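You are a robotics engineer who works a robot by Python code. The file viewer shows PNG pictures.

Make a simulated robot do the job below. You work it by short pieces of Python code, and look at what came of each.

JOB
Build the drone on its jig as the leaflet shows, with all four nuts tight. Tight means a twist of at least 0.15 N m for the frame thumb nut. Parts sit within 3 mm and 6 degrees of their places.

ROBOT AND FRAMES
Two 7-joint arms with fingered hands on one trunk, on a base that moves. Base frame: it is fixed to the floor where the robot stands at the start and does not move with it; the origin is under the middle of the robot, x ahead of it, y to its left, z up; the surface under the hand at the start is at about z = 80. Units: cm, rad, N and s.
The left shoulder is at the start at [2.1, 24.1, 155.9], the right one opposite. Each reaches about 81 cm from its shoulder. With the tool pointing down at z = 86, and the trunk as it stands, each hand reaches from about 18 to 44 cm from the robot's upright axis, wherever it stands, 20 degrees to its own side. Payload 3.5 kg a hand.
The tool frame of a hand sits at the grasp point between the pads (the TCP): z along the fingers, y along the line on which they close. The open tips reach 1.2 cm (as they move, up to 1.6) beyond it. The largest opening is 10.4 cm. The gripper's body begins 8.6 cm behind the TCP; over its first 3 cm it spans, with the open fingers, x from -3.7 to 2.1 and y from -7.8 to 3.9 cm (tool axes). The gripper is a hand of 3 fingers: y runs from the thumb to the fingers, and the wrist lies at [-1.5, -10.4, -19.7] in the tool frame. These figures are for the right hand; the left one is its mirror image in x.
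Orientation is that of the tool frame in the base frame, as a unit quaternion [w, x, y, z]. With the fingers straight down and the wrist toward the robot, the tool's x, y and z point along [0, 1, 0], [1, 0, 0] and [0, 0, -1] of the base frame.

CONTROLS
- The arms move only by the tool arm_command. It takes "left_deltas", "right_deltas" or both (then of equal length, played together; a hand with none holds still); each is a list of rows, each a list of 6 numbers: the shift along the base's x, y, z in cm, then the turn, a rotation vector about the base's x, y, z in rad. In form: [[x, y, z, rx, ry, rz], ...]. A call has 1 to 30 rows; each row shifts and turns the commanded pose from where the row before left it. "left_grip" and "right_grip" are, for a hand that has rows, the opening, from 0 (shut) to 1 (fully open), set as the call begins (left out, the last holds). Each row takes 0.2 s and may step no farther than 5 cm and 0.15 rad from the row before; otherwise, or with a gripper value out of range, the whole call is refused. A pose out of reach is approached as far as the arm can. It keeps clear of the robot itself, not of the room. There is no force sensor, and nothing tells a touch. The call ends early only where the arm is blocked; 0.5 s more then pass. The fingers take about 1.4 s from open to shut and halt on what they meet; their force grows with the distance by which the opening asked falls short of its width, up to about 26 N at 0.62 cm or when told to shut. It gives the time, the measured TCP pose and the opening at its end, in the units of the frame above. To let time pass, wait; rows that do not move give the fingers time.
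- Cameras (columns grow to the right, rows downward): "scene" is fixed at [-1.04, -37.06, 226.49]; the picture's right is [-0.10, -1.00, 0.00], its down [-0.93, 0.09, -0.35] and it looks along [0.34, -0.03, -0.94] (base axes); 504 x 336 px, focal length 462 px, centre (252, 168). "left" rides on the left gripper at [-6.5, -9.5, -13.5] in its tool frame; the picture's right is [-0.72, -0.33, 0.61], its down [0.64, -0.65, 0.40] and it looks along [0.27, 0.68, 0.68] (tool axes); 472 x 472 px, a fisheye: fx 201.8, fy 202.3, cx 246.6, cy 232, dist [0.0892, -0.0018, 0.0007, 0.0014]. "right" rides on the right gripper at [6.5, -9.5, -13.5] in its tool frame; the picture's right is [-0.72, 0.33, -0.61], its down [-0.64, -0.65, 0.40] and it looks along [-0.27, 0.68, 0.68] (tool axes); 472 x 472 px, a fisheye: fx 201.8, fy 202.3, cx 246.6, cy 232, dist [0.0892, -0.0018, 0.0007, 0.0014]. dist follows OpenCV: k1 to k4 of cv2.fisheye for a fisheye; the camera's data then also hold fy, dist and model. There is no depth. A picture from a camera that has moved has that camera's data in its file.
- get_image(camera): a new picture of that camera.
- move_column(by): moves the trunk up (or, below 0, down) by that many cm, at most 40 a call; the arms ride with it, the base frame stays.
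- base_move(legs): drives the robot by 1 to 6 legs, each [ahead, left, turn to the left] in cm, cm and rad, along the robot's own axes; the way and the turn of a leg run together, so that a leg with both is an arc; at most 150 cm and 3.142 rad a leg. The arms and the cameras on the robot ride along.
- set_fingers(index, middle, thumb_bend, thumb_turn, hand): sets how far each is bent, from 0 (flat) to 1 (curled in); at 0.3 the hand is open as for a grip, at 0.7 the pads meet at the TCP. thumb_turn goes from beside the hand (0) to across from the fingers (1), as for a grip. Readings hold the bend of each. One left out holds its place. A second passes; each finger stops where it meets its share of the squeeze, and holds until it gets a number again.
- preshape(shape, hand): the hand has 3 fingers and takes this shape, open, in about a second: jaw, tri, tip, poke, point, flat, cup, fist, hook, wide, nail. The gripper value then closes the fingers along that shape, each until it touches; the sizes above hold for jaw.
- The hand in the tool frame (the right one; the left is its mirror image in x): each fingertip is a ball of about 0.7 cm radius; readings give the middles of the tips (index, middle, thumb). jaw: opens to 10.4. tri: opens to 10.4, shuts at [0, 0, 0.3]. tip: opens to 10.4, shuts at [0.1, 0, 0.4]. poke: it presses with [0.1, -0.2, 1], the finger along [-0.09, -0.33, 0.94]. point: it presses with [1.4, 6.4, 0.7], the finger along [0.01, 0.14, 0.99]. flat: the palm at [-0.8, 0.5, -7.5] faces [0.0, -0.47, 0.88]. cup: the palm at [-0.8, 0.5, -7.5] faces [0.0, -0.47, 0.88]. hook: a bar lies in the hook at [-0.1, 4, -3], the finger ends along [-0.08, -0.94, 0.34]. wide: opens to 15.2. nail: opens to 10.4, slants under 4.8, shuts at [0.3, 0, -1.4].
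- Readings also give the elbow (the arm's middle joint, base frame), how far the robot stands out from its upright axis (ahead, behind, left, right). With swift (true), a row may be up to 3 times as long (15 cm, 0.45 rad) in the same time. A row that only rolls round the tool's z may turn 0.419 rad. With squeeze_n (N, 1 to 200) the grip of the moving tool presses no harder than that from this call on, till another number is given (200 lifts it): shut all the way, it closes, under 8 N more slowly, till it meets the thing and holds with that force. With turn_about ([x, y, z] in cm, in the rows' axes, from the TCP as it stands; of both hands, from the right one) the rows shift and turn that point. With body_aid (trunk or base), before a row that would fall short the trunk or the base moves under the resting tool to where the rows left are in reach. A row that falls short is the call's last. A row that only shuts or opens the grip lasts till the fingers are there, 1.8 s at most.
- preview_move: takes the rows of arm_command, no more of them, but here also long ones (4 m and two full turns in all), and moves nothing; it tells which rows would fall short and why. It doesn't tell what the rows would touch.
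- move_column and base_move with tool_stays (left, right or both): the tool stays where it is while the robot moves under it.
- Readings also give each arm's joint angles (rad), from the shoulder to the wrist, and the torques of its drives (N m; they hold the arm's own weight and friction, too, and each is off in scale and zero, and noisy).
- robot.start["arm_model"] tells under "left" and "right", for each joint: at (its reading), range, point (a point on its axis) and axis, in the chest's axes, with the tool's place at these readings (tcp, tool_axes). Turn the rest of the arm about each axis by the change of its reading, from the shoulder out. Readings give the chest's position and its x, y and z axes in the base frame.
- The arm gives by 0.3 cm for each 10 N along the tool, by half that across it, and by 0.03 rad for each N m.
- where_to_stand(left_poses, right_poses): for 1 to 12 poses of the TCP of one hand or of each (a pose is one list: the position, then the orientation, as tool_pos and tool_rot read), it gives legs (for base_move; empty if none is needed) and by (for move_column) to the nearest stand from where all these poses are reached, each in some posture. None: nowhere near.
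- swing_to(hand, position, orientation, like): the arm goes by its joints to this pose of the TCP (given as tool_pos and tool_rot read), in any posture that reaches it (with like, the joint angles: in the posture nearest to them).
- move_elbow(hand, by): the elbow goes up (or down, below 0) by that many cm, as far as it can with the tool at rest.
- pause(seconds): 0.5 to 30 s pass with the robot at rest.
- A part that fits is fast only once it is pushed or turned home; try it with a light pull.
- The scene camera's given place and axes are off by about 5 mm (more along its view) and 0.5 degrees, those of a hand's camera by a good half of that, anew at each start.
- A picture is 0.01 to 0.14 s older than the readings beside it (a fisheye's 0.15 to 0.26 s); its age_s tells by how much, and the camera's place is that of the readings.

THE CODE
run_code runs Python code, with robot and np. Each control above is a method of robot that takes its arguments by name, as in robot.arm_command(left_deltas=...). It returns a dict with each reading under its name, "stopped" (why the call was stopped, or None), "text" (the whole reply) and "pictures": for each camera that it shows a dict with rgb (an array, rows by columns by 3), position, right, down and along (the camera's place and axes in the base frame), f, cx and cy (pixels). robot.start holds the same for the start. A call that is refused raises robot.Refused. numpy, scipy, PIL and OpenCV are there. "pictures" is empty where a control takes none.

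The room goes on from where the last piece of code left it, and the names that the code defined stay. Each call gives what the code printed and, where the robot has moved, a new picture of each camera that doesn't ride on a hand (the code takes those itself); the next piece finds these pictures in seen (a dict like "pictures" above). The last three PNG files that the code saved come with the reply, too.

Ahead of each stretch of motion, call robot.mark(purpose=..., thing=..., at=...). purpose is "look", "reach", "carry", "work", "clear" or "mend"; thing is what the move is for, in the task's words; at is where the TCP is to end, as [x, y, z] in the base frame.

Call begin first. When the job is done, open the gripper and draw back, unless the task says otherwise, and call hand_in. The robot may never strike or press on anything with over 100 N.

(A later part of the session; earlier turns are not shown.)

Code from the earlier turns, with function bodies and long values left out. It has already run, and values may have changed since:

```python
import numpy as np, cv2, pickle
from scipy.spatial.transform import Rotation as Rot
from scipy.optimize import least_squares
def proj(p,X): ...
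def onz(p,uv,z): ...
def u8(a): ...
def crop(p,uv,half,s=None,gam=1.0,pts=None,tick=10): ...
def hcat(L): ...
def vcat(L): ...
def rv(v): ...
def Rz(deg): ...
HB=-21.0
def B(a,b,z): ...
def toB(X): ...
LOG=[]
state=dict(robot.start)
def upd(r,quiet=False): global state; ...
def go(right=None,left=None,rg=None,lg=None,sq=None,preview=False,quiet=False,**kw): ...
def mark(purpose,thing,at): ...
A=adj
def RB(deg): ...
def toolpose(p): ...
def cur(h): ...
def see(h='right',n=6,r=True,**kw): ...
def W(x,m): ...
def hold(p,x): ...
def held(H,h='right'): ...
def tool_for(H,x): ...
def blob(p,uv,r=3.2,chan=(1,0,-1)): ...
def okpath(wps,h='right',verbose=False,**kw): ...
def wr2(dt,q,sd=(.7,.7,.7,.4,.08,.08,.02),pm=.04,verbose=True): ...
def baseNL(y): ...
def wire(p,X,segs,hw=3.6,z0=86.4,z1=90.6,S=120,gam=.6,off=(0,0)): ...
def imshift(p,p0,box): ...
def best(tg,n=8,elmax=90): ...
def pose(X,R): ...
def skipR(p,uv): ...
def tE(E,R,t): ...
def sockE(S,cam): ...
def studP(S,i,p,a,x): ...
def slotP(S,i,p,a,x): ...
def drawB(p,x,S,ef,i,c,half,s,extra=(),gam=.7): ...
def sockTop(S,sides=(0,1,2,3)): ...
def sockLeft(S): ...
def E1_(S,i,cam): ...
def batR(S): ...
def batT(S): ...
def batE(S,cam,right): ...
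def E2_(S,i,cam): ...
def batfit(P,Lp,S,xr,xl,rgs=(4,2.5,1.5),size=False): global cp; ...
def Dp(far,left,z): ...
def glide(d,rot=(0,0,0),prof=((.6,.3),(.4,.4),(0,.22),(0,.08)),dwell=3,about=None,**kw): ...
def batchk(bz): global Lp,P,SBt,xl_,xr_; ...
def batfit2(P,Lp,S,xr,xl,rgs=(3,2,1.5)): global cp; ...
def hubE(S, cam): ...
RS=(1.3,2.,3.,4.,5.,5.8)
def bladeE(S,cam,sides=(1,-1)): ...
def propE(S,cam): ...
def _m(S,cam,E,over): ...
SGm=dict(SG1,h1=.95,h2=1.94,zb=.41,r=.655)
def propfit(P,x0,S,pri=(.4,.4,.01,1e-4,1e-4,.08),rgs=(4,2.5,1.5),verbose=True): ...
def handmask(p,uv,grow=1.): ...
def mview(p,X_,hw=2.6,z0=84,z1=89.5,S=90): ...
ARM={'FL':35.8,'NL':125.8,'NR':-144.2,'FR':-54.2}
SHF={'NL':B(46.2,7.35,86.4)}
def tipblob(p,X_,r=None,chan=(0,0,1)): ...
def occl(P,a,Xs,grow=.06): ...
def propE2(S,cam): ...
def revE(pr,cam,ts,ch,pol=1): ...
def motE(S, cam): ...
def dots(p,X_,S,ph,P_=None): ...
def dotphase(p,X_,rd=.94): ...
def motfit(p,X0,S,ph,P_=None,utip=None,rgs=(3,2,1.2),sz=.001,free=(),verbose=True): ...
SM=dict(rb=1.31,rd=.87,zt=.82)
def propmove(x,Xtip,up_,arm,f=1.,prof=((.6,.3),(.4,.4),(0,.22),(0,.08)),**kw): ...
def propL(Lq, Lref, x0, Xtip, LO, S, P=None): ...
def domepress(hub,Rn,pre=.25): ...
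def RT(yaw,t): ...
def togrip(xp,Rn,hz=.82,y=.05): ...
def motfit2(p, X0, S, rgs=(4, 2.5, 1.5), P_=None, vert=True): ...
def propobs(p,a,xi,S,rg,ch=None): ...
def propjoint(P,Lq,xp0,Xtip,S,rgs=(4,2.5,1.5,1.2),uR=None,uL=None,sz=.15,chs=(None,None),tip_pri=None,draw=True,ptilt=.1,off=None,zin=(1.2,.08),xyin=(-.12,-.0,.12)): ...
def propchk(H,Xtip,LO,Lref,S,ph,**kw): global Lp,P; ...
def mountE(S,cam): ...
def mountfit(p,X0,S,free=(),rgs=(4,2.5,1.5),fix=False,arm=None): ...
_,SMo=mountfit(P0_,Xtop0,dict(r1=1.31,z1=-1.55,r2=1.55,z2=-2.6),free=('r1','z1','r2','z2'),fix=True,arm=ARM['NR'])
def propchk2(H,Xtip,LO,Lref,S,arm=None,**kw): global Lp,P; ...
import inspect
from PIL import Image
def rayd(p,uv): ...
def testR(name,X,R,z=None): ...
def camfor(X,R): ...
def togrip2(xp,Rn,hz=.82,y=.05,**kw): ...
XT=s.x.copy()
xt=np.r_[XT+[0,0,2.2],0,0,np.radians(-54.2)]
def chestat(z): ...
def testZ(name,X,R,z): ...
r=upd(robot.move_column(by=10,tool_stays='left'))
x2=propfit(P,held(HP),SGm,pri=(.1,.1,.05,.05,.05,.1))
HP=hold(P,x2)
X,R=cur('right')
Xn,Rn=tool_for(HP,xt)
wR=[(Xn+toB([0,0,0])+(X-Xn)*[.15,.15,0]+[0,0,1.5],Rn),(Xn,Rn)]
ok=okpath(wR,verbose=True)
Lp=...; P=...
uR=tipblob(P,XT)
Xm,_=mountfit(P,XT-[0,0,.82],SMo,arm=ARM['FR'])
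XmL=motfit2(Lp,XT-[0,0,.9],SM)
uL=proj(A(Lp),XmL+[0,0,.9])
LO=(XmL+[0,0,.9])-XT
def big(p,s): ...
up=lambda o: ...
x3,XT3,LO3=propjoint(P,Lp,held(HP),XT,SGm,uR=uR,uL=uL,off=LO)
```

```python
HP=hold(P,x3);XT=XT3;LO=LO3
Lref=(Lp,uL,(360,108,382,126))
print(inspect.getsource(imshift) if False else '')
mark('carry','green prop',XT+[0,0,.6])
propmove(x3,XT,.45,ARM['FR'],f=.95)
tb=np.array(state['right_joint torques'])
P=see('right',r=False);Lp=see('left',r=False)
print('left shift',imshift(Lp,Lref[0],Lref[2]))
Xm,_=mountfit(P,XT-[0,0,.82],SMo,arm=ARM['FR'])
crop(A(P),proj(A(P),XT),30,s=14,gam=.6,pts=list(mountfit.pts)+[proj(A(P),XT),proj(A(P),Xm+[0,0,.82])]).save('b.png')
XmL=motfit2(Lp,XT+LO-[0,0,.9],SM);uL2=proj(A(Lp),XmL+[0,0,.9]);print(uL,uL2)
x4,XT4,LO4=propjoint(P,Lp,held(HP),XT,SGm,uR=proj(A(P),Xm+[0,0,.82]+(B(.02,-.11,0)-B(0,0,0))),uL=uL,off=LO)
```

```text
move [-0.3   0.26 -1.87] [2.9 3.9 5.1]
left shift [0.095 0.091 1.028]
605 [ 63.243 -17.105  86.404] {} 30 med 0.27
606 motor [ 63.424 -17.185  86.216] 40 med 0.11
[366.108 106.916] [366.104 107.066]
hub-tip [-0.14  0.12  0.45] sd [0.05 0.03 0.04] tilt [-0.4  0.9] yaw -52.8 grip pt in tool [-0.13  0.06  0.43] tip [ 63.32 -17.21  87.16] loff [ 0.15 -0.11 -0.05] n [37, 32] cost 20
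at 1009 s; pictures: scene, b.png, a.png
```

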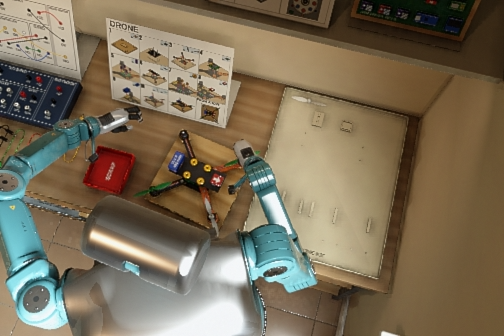

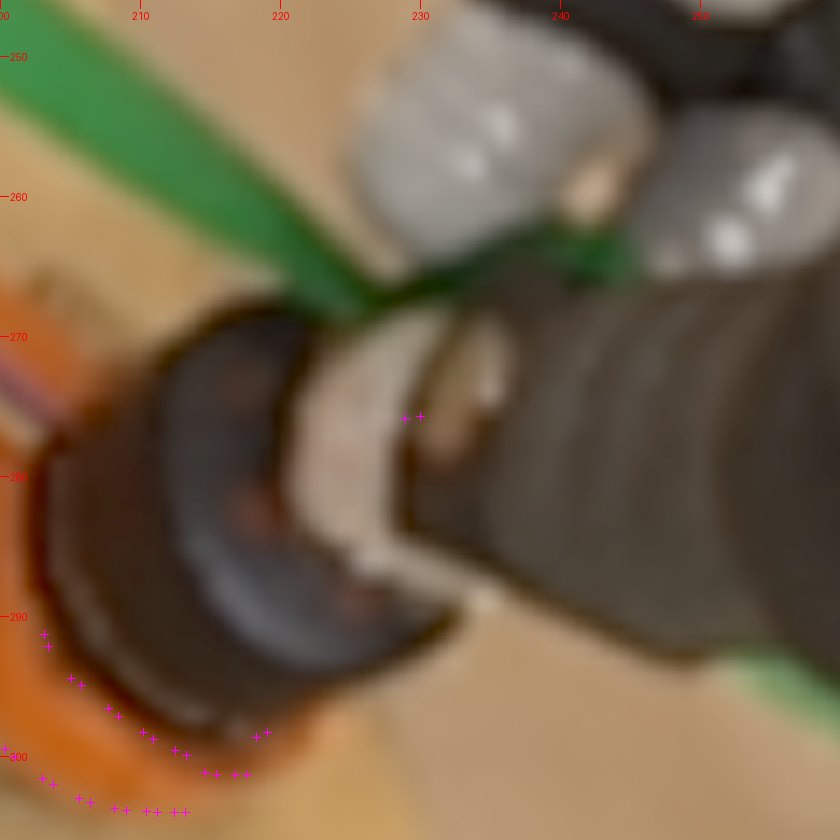

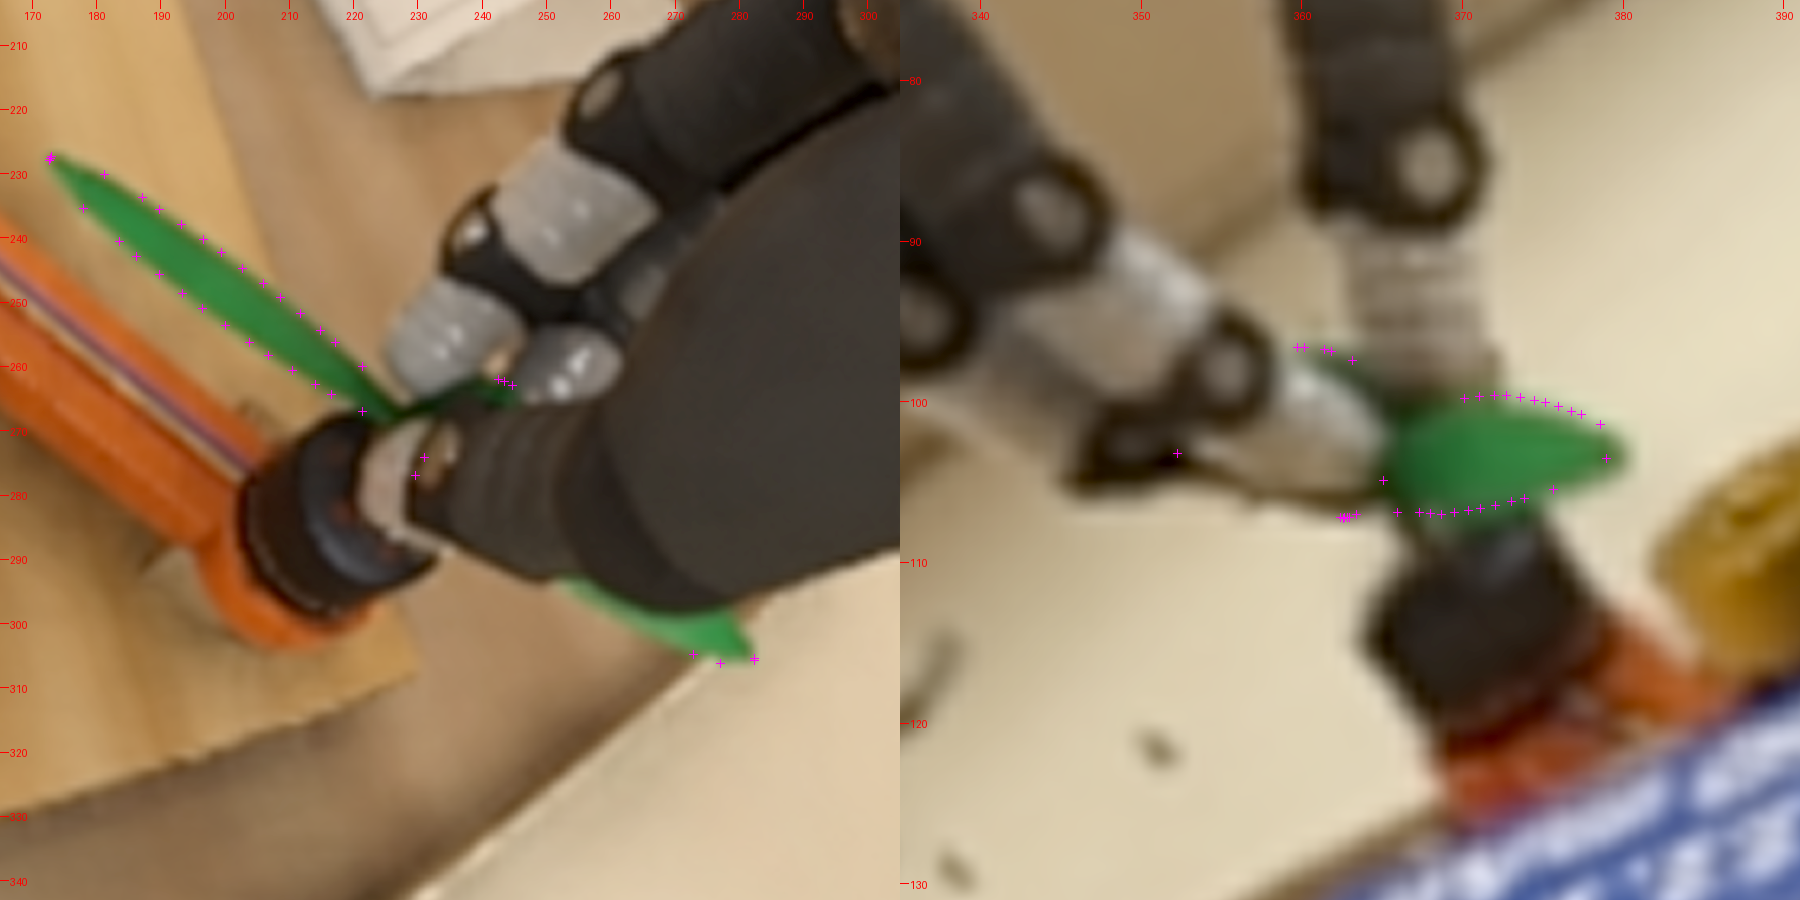

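```python
p3=LOG[603];X0=XT-[0,0,.82]
ph=dotphase(p3,X0);Xa,_,ph=motfit(p3,X0,SM,ph,p3);i1=crop(A(p3),proj(A(p3),Xa),24,s=18,gam=.6,pts=list(motfit.pts)+[proj(A(p3),Xa+[0,0,.82])])
Xb,_,ph2=motfit(P,Xa,SM,ph,P);i2=crop(A(P),proj(A(P),Xb),24,s=18,gam=.6,pts=list(motfit.pts)+[proj(A(P),Xb+[0,0,.82])])
hcat([i1,i2]).save('b.png')
x4,XT4,LO4=propjoint(P,Lp,held(HP),XT,SGm,uR=proj(A(P),Xb+[0,0,.82]),uL=uL+.09,off=LO,draw=False)
x4b,_,_=propjoint(P,Lp,held(HP),XT,SGm,uR=proj(A(P),Xb+[0,0,.82]),uL=uL+.09,off=LO,draw=False,xyin=(-.0,.1,.1),zin=(1.28,.08))
print(state['right_fingertips'])
```

```text
603 motor [ 63.459 -17.089  86.404] {} edges 40 dots 3 ph -19.3 med 0.25
605 motor [ 63.781 -17.025  86.404] {} edges 5 dots 0 ph -19.3 med 0.29
hub-tip [-0.4  -0.02  0.2 ] sd [0.05 0.03 0.04] tilt [-0.8  0.5] yaw -53.3 grip pt in tool [-0.12  0.1   0.5 ] tip [ 63.62 -17.04  87.36] loff [-0.15 -0.22 -0.24] n [40, 32] cost 30
hub-tip [-0.4  -0.    0.19] sd [0.05 0.03 0.04] tilt [-1.   0.2] yaw -53.6 grip pt in tool [-0.12  0.13  0.55] tip [ 63.66 -17.04  87.32] loff [-0.2  -0.2  -0.19] n [40, 32] cost 26
[[0.8, 0.86, 0.35], [-0.76, 0.84, 0.42], [0.11, -0.97, 0.43]]
at 1009 s; pictures: b.png
```

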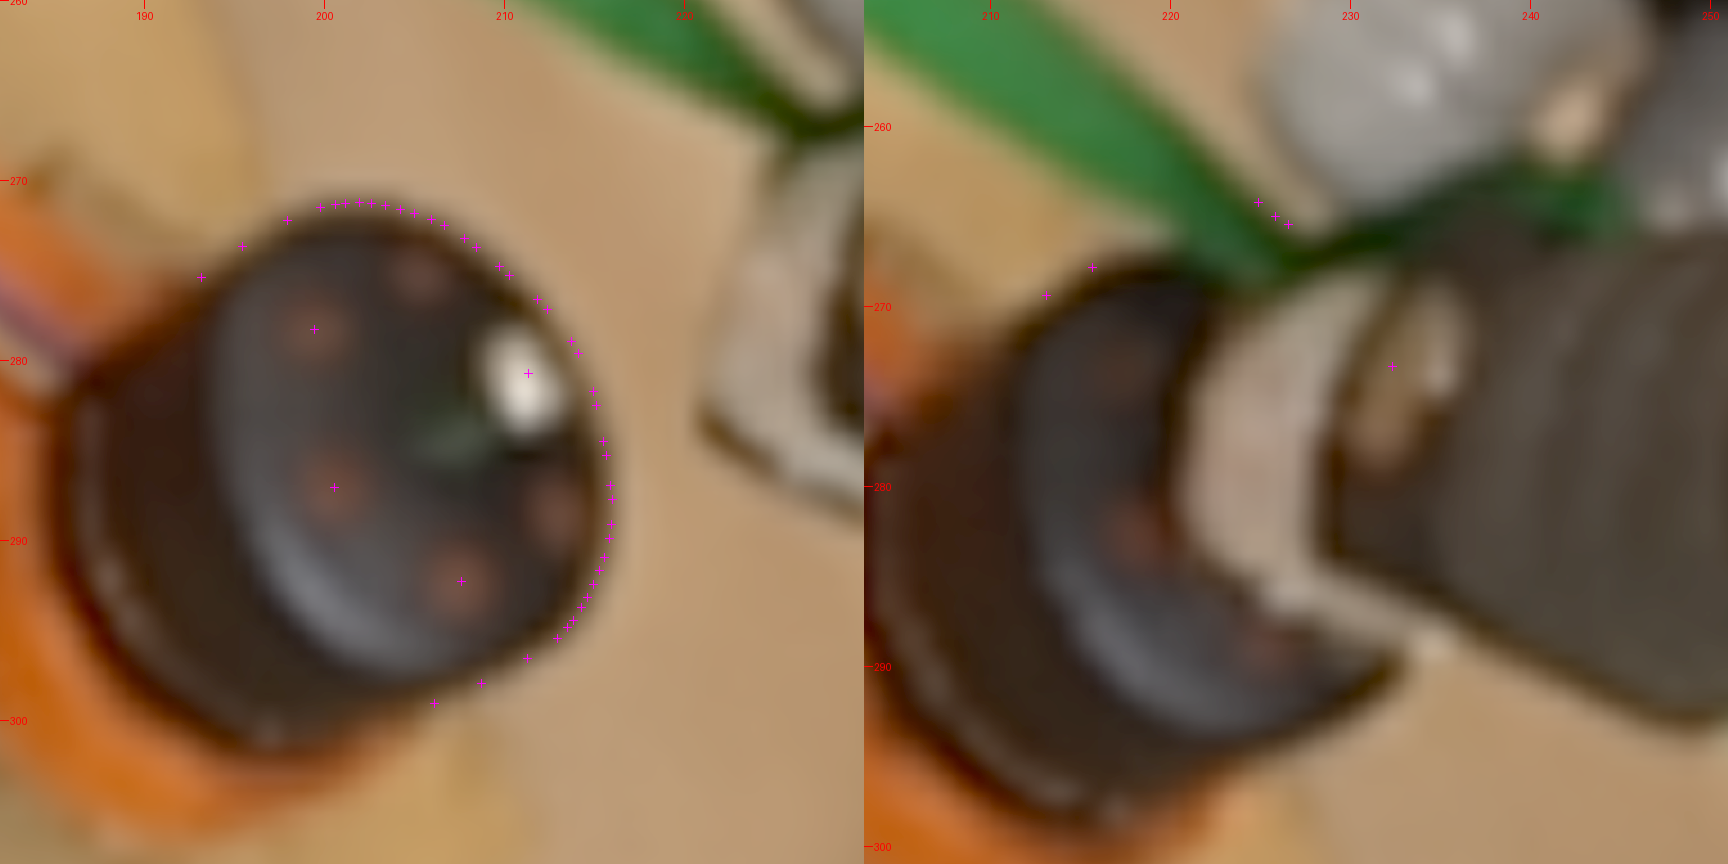

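```python
sh=[]
for u3,u5 in (((200.5,287.1),(218.3,282.6)),((207.6,292.3),(225.5,288.7)),((199.4,278.2),(216.8,273.7))):
    b3=blob(p3,u3,r=2.5,chan=(1,0,-1));b5=blob(P,u5,r=1.8,chan=(1,-.5,-.5));dd=onz(A(P),b5,86.4)-onz(A(p3),b3,86.4);sh.append(dd);print(b3,b5,toB(dd),toB(onz(A(P),np.array(u5),86.4)-onz(A(p3),np.array(u3),86.4)))
XTn=B(63.43,-17.10,87.22)+(B(-.1,-.05,0)-B(0,0,0))
x4,XT4,LO4=propjoint(P,Lp,held(HP),XT,SGm,uR=proj(A(P),XTn),uL=uL+.09,off=LO,draw=False)
x4b,XT4b,_=propjoint(P,Lp,held(HP),XT,SGm,uR=proj(A(P),XTn),uL=uL+.09,off=LO,draw=False,xyin=(-.0,.1,.1),zin=(1.28,.08))
S_=130
segs=[]
def rings(x,Xs,o):
    sg=[]
    t=np.radians(np.arange(0,361,20))
    for z,r_ in((0,.655),(.95,.655)):
        Q=[W(x+up(o),[r_*np.cos(k),r_*np.sin(k),z]) for k in t];sg+=[(Q[i],Q[i+1],(255,0,255)) for i in range(len(Q)-1)]
    sg.append((W(x+up(o),[0,0,0]),W(x+up(o),[0,0,1.94]),(255,255,0)));sg.append((Xs+o,Xs+o-[0,0,.82],(0,255,255)));return sg
wire(Lp,XT4+LO4,rings(x4,XT4,LO4),hw=3.2,z0=84.5,z1=91,S=130).save('b.png')
```

```text
[200.599 287.053] [222.176 281.601] [ 0.328 -0.131  0.   ] [-0.129 -0.067  0.   ]
[207.624 292.282] [227.022 285.138] [0.2   0.145 0.   ] [-0.17  -0.079  0.   ]
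[199.443 278.311] [217.371 273.668] [-0.14  -0.072  0.   ] [-0.206 -0.067  0.   ]
hub-tip [-0.17  0.07  0.42] sd [0.05 0.03 0.04] tilt [-0.4  0.9] yaw -52.7 grip pt in tool [-0.13  0.07  0.44] tip [ 63.35 -17.15  87.19] loff [ 0.12 -0.14 -0.08] n [39, 31] cost 21
hub-tip [-0.17  0.08  0.42] sd [0.05 0.03 0.04] tilt [-0.4  0.6] yaw -52.8 grip pt in tool [-0.13  0.1   0.48] tip [ 63.38 -17.14  87.16] loff [ 0.08 -0.14 -0.04] n [38, 33] cost 22
at 1009 s; pictures: b.png
```

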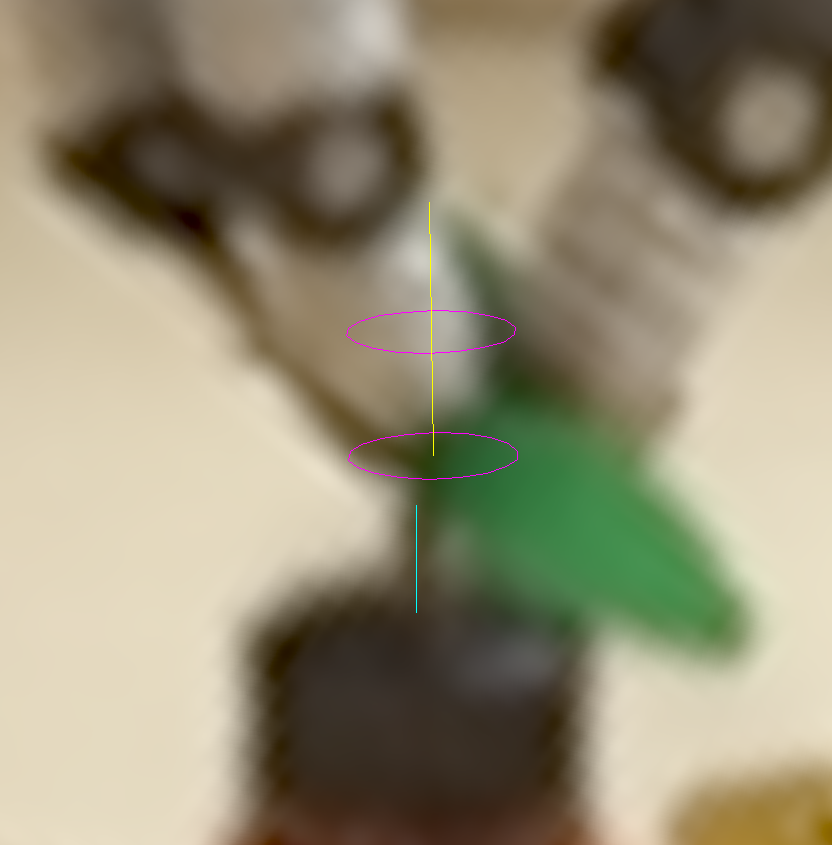

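```python
HP=hold(P,x4);XT=XT4-(B(.04,.02,0)-B(0,0,0));LO=LO4+(B(.04,.02,0)-B(0,0,0))
mark('carry','green prop',XT+[0,0,.6])
d=B(.15,-.09,0)-B(0,0,0)+[0,0,-.78]
glide(d,rot=(0,0,-.015),prof=((.6,.1),(.4,.15),(0,.3),(0,.25),(0,.2)),about=x4[:3]-cur('right')[0])
x5,XT5,LO5=propchk2(HP,XT,LO,(Lref[0],uL,(364,114,378,126)),SGm,arm=None)
Xm,_=mountfit(P,XT-[0,0,.82],SMo,arm=ARM['FR'])
wire(Lp,XT5+LO5,rings(x5,XT5,LO5),hw=3.2,z0=84.5,z1=91,S=130).save('b.png')
```

```text
left shift [0.02 0.17]
hub-tip [-0.01  0.15 -0.05] sd [0.09 0.1  0.07] tilt [-7.9 13.1] yaw -57.4 grip pt in tool [-0.    0.25  0.39] tip [ 63.28 -17.17  87.15] loff [ 0.19 -0.19 -0.07] n [35, 17] cost 22
F [ 1.   1.3 -0.6] M [0.004 0.002 0.019] sdMz 0.051 res [-0.15  0.6   0.1  -0.03  0.01  0.01  0.  ]
[[0.86, 0.63, 0.41], [-0.87, 0.87, 0.38], [0.13, -0.54, 0.32]] [ 63.189 -17.074  88.237]
607 [ 63.442 -16.99   86.373] {} 30 med 0.21
at 1010 s; pictures: scene, a.png, b.png
```

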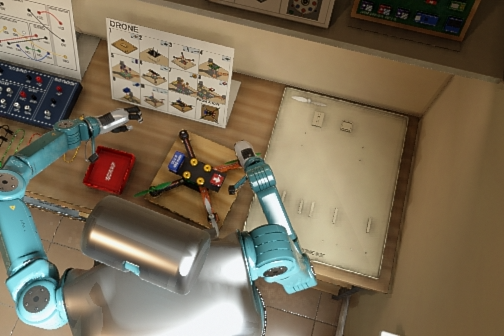

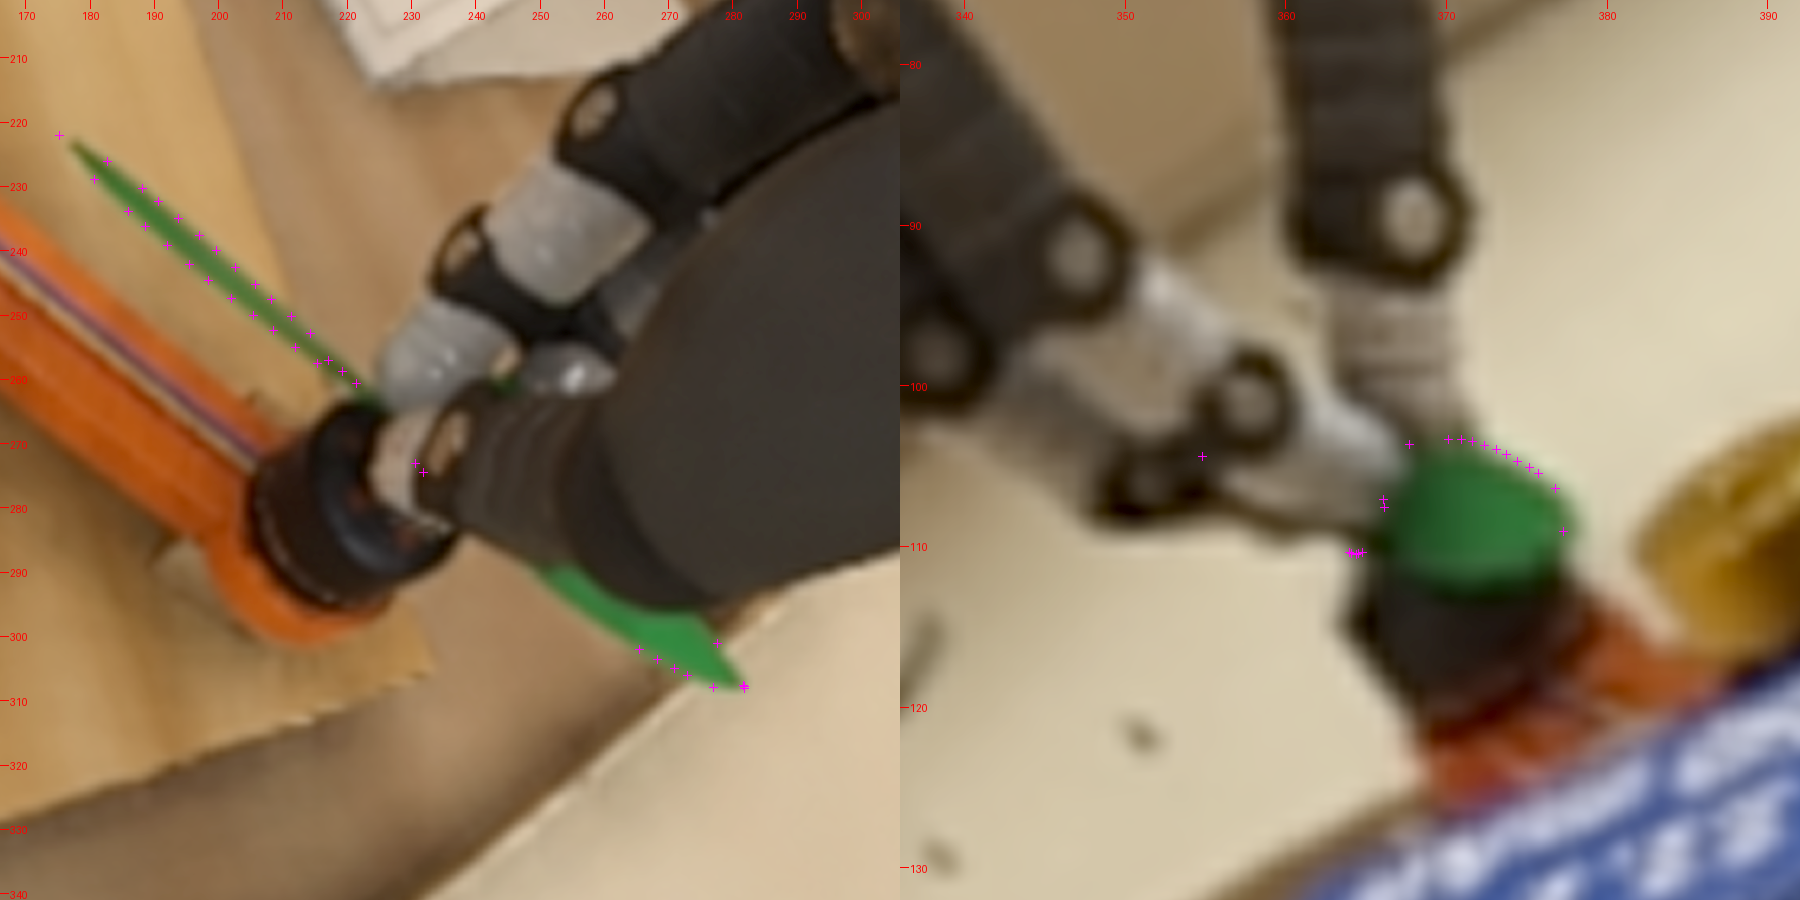

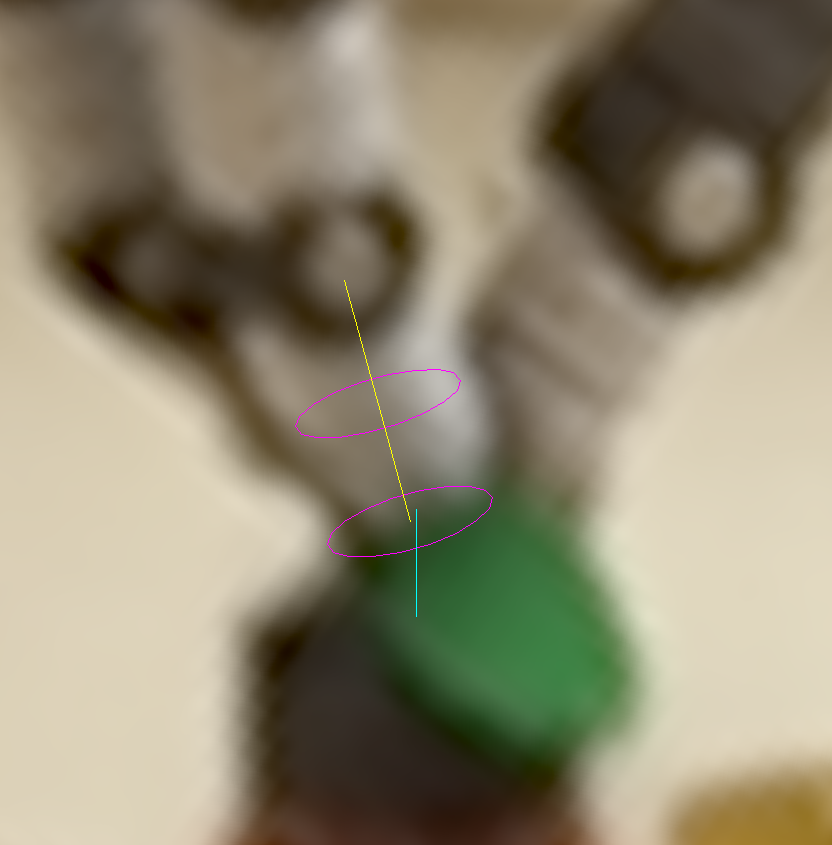

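```python
print(RS)
def green(p):
    c=p['rgb'].astype(float);return (c[...,1]-.62*c[...,0]-.45*c[...,2])
gL=green(Lp);gR=green(P)
def gim(p,uv,h,s):
    g=green(p);q=dict(p,rgb=np.repeat(np.clip(g*3+40,0,255)[...,None],3,2));return crop(q,uv,h,s=s)
hcat([gim(P,(230,268),64,7),gim(Lp,(366,107),22,20)]).save('b.png')
```

```text
(1.3, 2.0, 3.0, 4.0, 5.0, 5.8)
at 1010 s; pictures: b.png
```

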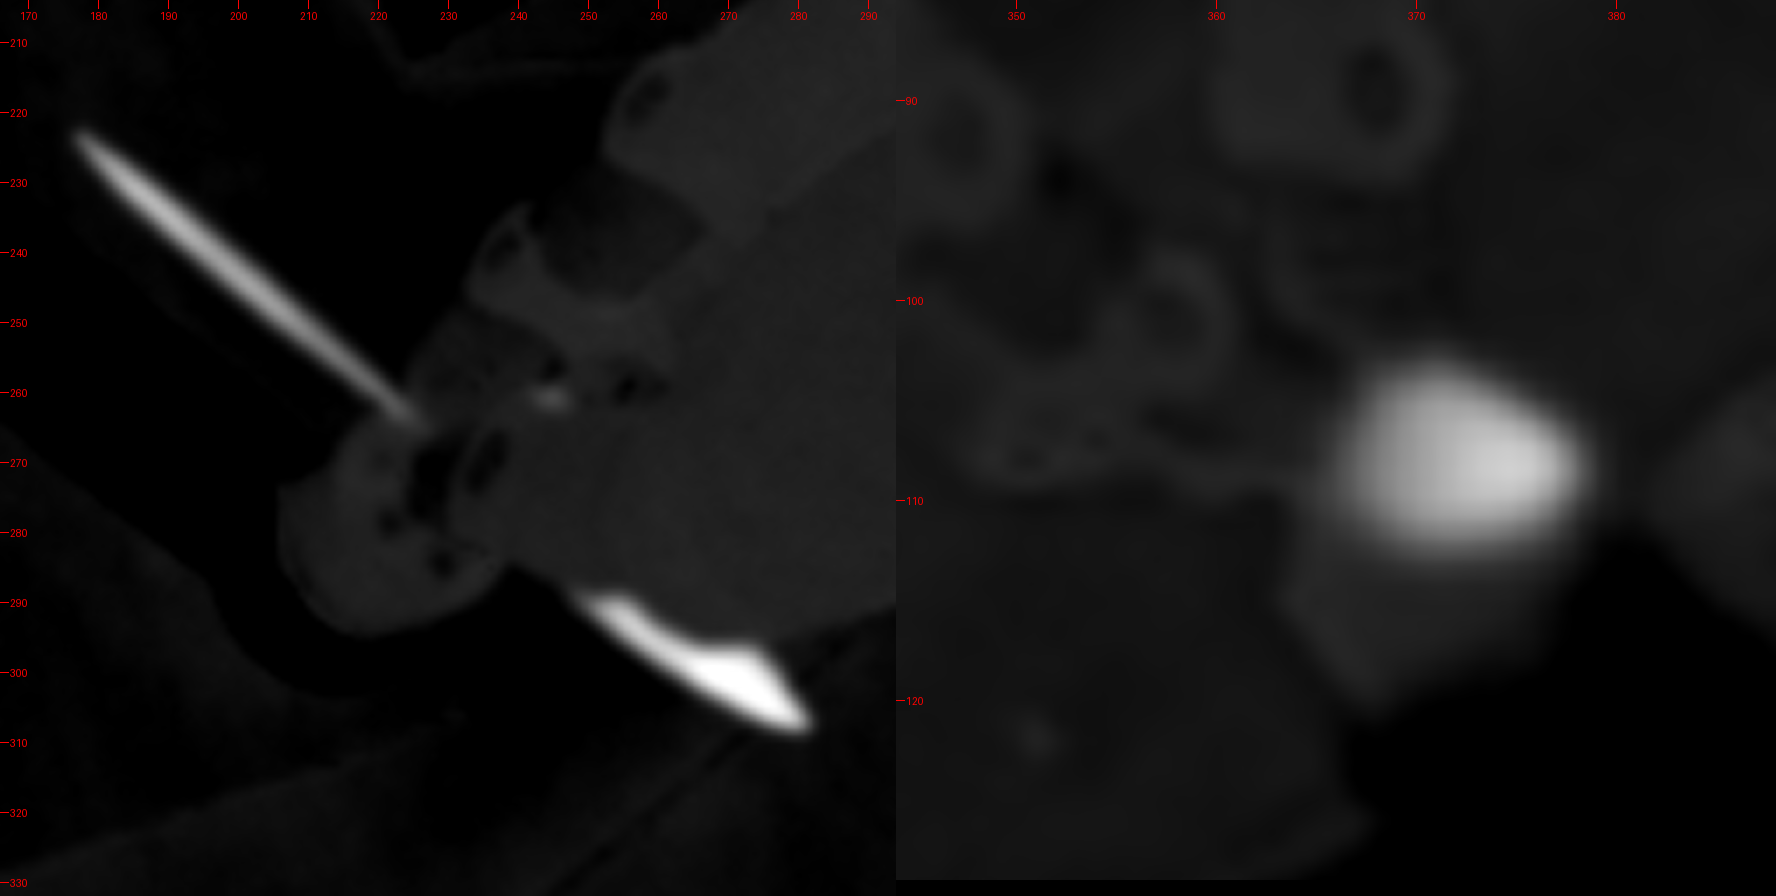

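```python
RSf=np.array([.6,1.3,2,3,4,5,5.8,6.15,6.35])
def bladepts(S,s):
    w=np.r_[.33,[S['w%d'%j] for j in range(6)],.24,.03];b=S['sg']*(S['p0']+S['p1']*(RSf-3))
    return [np.c_[s*RSf,s*e*w*np.cos(b),S['zb']+e*w*np.sin(b)] for e in(1,-1)]
def rendblade(a,x,S,s,box,ss=6,sig=.85,th=.05):
    u0,v0,u1,v1=box;im=np.zeros(((v1-v0)*ss,(u1-u0)*ss),np.uint8);L1,L2=bladepts(S,s)
    Q=[[((proj(a,W(x,L+[0,0,dz]))-[u0,v0]+.5)*ss-.5) for L in(L1,L2)] for dz in(-th,th)]
    for j in range(len(RSf)-1):
        pts=np.array([q[k][jj] for q in Q for k in(0,1) for jj in(j,j+1)]);hull=cv2.convexHull(np.round(pts*16).astype(np.int32));cv2.fillConvexPoly(im,hull,255,cv2.LINE_AA,4)
    return cv2.resize(cv2.GaussianBlur(im.astype(np.float32)/255,(0,0),sig*ss),(u1-u0,v1-v0),interpolation=cv2.INTER_AREA)
def silfit(views,x0,S,pri=(.3,.3,.3,.3,.3,.15),verbose=True):
    # views: (a, signal image, side, box, mask, offset)
    pri=np.array(pri)
    def parts(x):
        out=[]
        for a,g,s,box,m,o in views:
            r=rendblade(a,x+up(o),S,s,box);G=g[box[1]:box[3],box[0]:box[2]]
            sm=cv2.GaussianBlur((G*r*m).astype(np.float32),(0,0),5)/(cv2.GaussianBlur((r*r*m).astype(np.float32),(0,0),5)+1e-4);g0=(G*r*m).sum()/((r*r*m).sum()+1e-6);gain=np.clip(sm,.6*g0,1.4*g0)
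            out.append((G/gain,r,m))
        return out
    def res(v):
        return np.concatenate([v]+[((G-r)*m).ravel()/.25 for G,r,m in parts(x0+v*pri)])
    s=least_squares(res,np.zeros(6),diff_step=None,jac=lambda v:np.stack([(res(v+e*.04)-res(v-e*.04))/.08 for e in np.eye(6)],1),max_nfev=30)
    x=x0+s.x*pri;silfit.parts=parts(x);silfit.sd=np.sqrt(np.diag(np.linalg.inv(s.jac.T@s.jac)))*pri
    return x,2*s.cost
def mkviews(P,Lp,LO,bl=(358,96,386,118)):
    aR,aL=A(P),A(Lp);gR=np.clip(green(P)-2,0,None);gL=np.clip(green(Lp)-2,0,None)
    b1=(166,214,224,272);m1=np.ones((b1[3]-b1[1],b1[2]-b1[0]));m1[:,-3:]=0
    b2=(246,284,290,316);uu,vv=np.meshgrid(np.arange(b2[0],b2[2]),np.arange(b2[1],b2[3]));c=P['rgb'][b2[1]:b2[3],b2[0]:b2[2]].astype(float)
    dark=(c[...,1]<85)&(green(P)[b2[1]:b2[3],b2[0]:b2[2]]<12);m2=1.-cv2.dilate(dark.astype(np.uint8),np.ones((5,5)))
    m3=np.ones((bl[3]-bl[1],bl[2]-bl[0]));uu,vv=np.meshgrid(np.arange(bl[0],bl[2]),np.arange(bl[1],bl[3]));m3[uu<369]=0
    return [(aR,gR,-1,b1,m1,np.zeros(3)),(aR,gR,1,b2,m2,np.zeros(3)),(aL,gL,-1,bl,m3,LO)]
def desc(x,Xs,P):
    ax=Rz(HB)@rv([0,0,x[5]])@[1,0,0];Xt,Rt=toolpose(P);t=np.r_[x[3:5],0]
    return 'hub-tip %s roll %.1f pitch %.1f yaw %.1f in tool: bottom %s mid %s'%(toB(x[:3]-Xs).round(2),np.degrees(t@ax),np.degrees(t@np.cross([0,0,1],ax)),np.degrees(x[5]),((x[:3]-Xt)@Rt).round(2),((W(x,[0,0,.82])-Xt)@Rt).round(2))
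print(proj(A(P),W(x5,[-6,0,.4])),proj(A(Lp),W(x5+up(LO),[-6,0,.4])))
P5,L5=LOG[605],LOG[606];P7,L7=P,Lp
xa,c=silfit(mkviews(P5,L5,LO),x4,SGm);print(desc(xa,XT,P5),c,silfit.sd.round(3))
rows_=[hcat([Image.fromarray(u8(np.dstack([np.clip(G,0,1)*255,r*255,(1-m)*120]))).resize((G.shape[1]*k,G.shape[0]*k)) for (G,r,m),k in zip(silfit.parts,(7,12,18))])]
ax=Rz(HB)@rv([0,0,x5[5]])@[1,0,0]
for r0 in(0,-.15,-.3):
    x0=x5.copy();x0[3:5]+=r0*ax[:2]
    xb,c=silfit(mkviews(P7,L7,LO),x0,SGm);print(desc(xb,XT,P7),c,silfit.sd.round(3))
rows_.append(hcat([Image.fromarray(u8(np.dstack([np.clip(G,0,1)*255,r*255,(1-m)*120]))).resize((G.shape[1]*k,G.shape[0]*k)) for (G,r,m),k in zip(silfit.parts,(7,12,18))]))
vcat(rows_).save('b.png')
```

```text
[178.6   224.983] [376.702 109.035]
hub-tip [-0.02  0.05  0.29] roll -9.2 pitch 1.6 yaw -51.0 in tool: bottom [-0.22 -0.04  1.38] mid [-0.23  0.23  0.6 ] 83.15887313026451 [0.019 0.019 0.017 0.004 0.007 0.003]
hub-tip [ 0.24 -0.02 -0.3 ] roll -24.7 pitch 3.0 yaw -54.4 in tool: bottom [-0.29  0.01  1.36] mid [-0.32  0.47  0.69] 68.18953795934372 [0.025 0.028 0.021 0.004 0.012 0.005]
hub-tip [ 0.22 -0.01 -0.28] roll -24.8 pitch 2.8 yaw -54.5 in tool: bottom [-0.27 -0.    1.35] mid [-0.29  0.46  0.67] 68.26858486884512 [0.025 0.03  0.021 0.004 0.012 0.005]
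hub-tip [ 0.24 -0.02 -0.3 ] roll -24.7 pitch 3.0 yaw -54.4 in tool: bottom [-0.29  0.01  1.36] mid [-0.32  0.47  0.69] 68.15750137537378 [0.024 0.028 0.02  0.004 0.012 0.005]
at 1010 s; pictures: b.png
```

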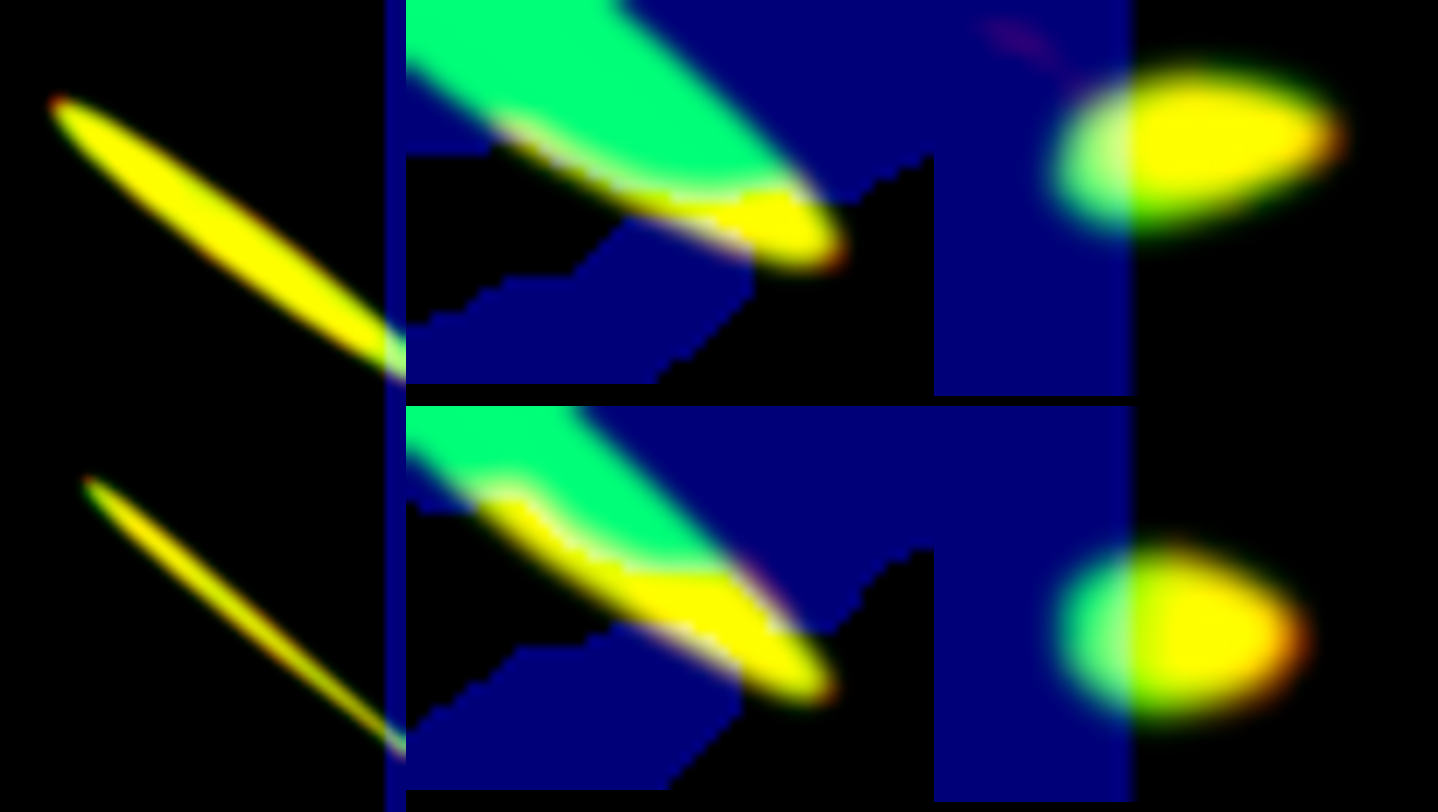

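```python
X,R=cur('right');axb=Rz(HB-54.2)@np.array([1.,0,0]);ydir=Rz(HB+35.8)@np.array([1.,0,0])
piv=XT+[0,0,-.15]
for ang in (8,12,16):
    Rn=rv(np.radians(ang)*axb)@R;Xn=piv+rv(np.radians(ang)*axb)@(X-piv)-.1*ydir
    print(ang,toB(Xn-X),np.degrees(toB(Rot.from_matrix(Rn@RB(36).T).as_rotvec())),okpath([(Xn,Rn)]));testZ('FR',Xn,Rn,125.2)
print(np.degrees(toB(Rot.from_matrix(R@RB(36).T).as_rotvec())),state['right_joint angles'],state['right_bend'],state['right_width'])
```

```text
8 [-0.216 -0.155 -0.017] [ 10.544 -14.429  -3.12 ] True
FR 125.2 err 0.0 d 29.4 [-0.23  0.27  0.01  2.28  0.18 -0.98  0.11]
12 [-0.282 -0.203 -0.034] [ 12.972 -17.608  -3.12 ] True
FR 125.2 err 0.0 d 29.6 [-0.29  0.26  0.02  2.28  0.18 -0.85  0.1 ]
16 [-0.347 -0.25  -0.057] [ 15.4   -20.788  -3.118] True
FR 125.2 err 0.0 d 29.9 [-0.33  0.25  0.03  2.26  0.18 -0.72  0.09]
[ 5.689 -8.069 -3.111] [-0.112, 0.267, -0.002, 2.264, 0.208, -1.22, 0.11] [0.7, 0.68, 0.7, 1.0] 0.01
at 1010 s; pictures: scene
```

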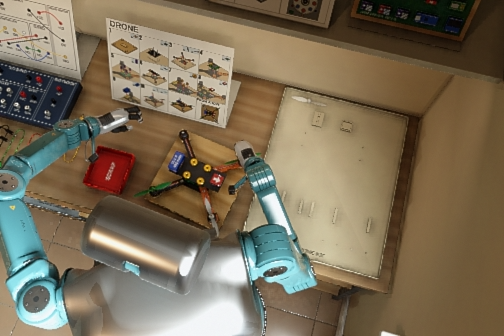

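```python
mark('mend','green prop',piv+[0,0,1.2])
d=-.08*ydir+[0,0,-.1]
glide(d,rot=np.radians(11)*axb,prof=((.25,.1),(.3,.2),(.3,.3),(.15,.4)),about=piv-X)
P=see('right',r=False);Lp=see('left',r=False)
print('left shift',imshift(Lp,Lref[0],(364,114,378,126)))
wr2(np.array(state['right_joint torques'])-tb,state['right_joint angles']);print(state['right_fingertips'],toB(cur('right')[0]))
x0=xb.copy();x0[3:5]+=.2*axb[:2]
xc,c=silfit(mkviews(P,Lp,LO),x0,SGm);print(desc(xc,XT,P),c,silfit.sd.round(3))
Xm,_=mountfit(P,XT-[0,0,.82],SMo,arm=ARM['FR'])
hcat([crop(A(P),(230,268),64,s=7,gam=.7),crop(A(Lp),(366,107),22,s=20,gam=.7)]).save('a.png')
wire(Lp,XT+LO,rings(xc,XT,LO),hw=3.2,z0=84.5,z1=91,S=130).save('b.png')
```

```text
left shift [-0.024  0.12   1.05 ]
F [-2.8  0.1  1. ] M [ 0.002 -0.009 -0.04 ] sdMz 0.073 res [-1.94  0.77 -0.45 -0.12 -0.01  0.07  0.  ]
[[0.9, 0.6, 0.34], [-0.81, 0.96, 0.4], [0.13, -0.54, 0.32]] [ 62.988 -17.241  87.912]
hub-tip [ 0.23 -0.04 -0.51] roll -10.8 pitch 2.5 yaw -50.6 in tool: bottom [-0.29  0.01  1.31] mid [-0.3   0.44  0.62] 76.6832024809136 [0.025 0.025 0.017 0.004 0.009 0.005]
609 [ 63.207 -17.035  86.373] {} 30 med 0.24
at 1012 s; pictures: scene, a.png, b.png
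```

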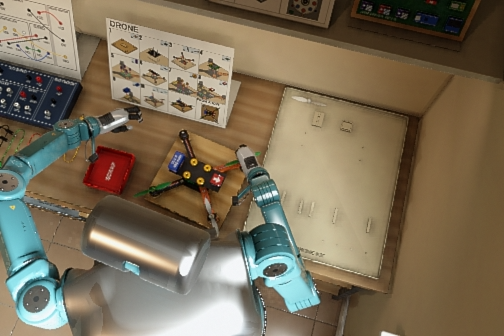

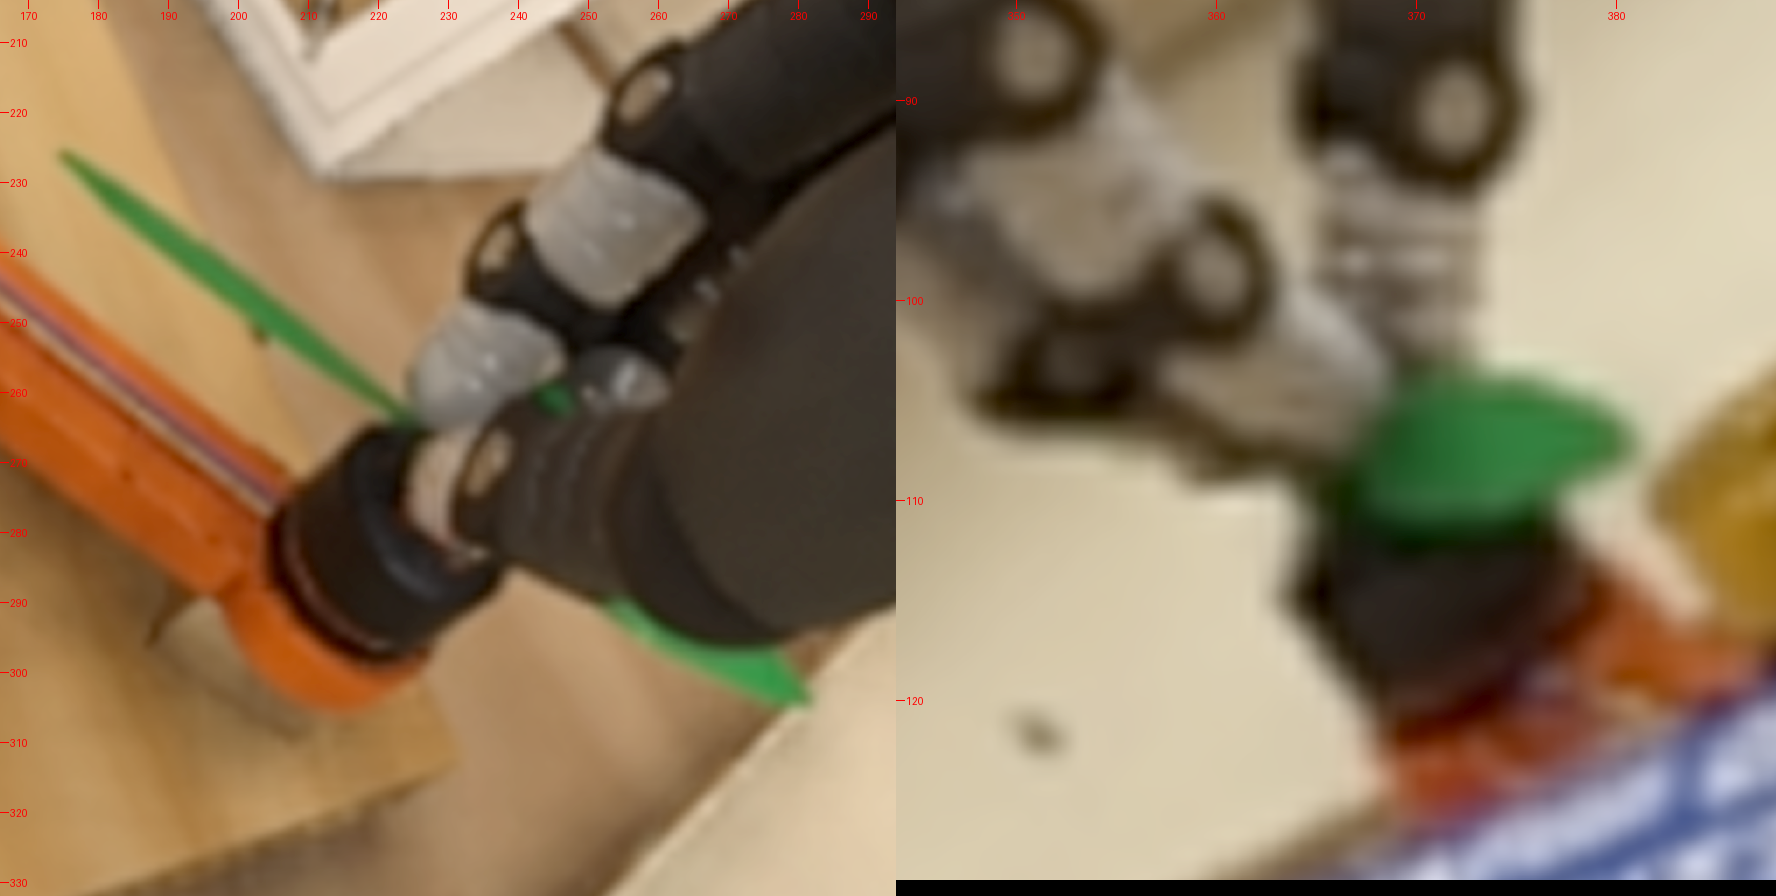

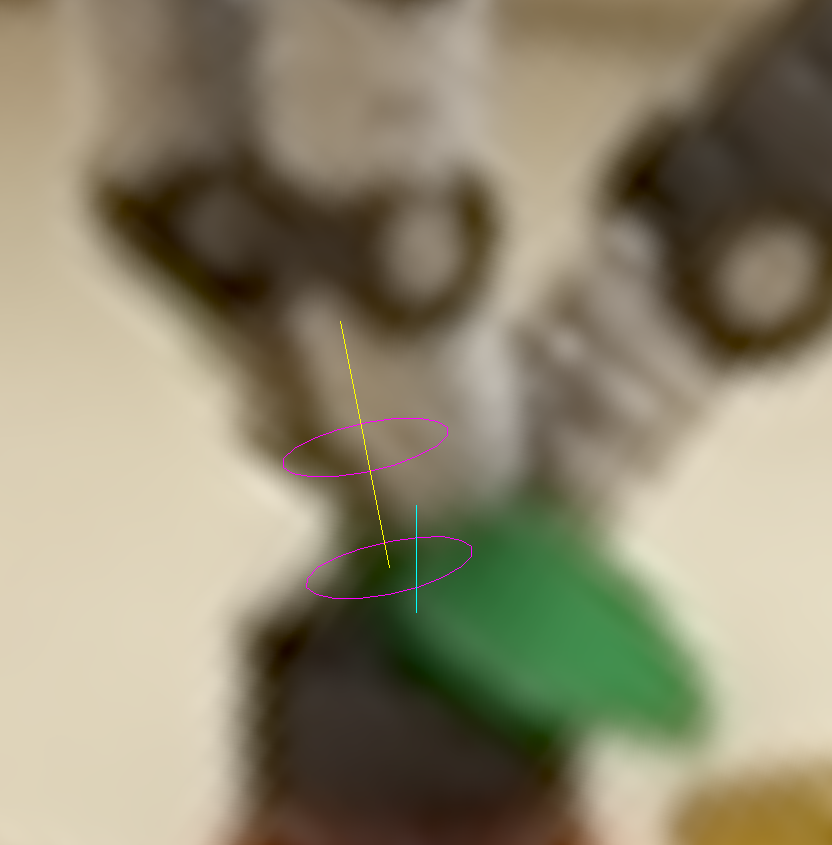

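```python
print(np.degrees(np.arctan2(*toB(XT-SHF['NL'])[1::-1])))
tb2=np.array(state['right_joint torques'])
mark('work','green prop',cur('right')[0]-[0,0,.4])
glide(np.array([0,0,-.5]),rot=(0,0,-.025),prof=((.4,.25),(.4,.3),(.2,.25),(0,.2)),about=XT-cur('right')[0])
P=see('right',r=False);Lp=see('left',r=False)
print('left shift',imshift(Lp,Lref[0],(364,114,378,126)))
wr2(np.array(state['right_joint torques'])-tb2,state['right_joint angles']);print(state['right_fingertips'],toB(cur('right')[0]))
xd,c=silfit(mkviews(P,Lp,LO),xc-[0,0,.15,0,0,0],SGm);print(desc(xd,XT,P),c,silfit.sd.round(3))
hcat([crop(A(P),(230,268),64,s=7,gam=.7),crop(A(Lp),(366,107),22,s=20,gam=.7)]).save('a.png')
wire(Lp,XT+LO,rings(xd,XT,LO),hw=3.2,z0=84.5,z1=91,S=130).save('b.png')
```

```text
-55.09566515942334
left shift [0.081 0.192 1.096]
F [ 1.7  0.5 -3.7] M [ 0.006 -0.005  0.094] sdMz 0.074 res [-1.25 -1.34 -0.12 -0.02 -0.02  0.04 -0.  ]
[[0.83, 0.52, 0.46], [-0.81, 0.96, 0.4], [0.1, -0.39, 0.23]] [ 62.944 -17.313  87.715]
hub-tip [ 0.26 -0.05 -0.73] roll -10.6 pitch 1.5 yaw -53.3 in tool: bottom [-0.26  0.08  1.38] mid [-0.26  0.52  0.68] 100.68564166183633 [0.027 0.027 0.017 0.004 0.009 0.005]
at 1014 s; pictures: scene, a.png, b.png
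```

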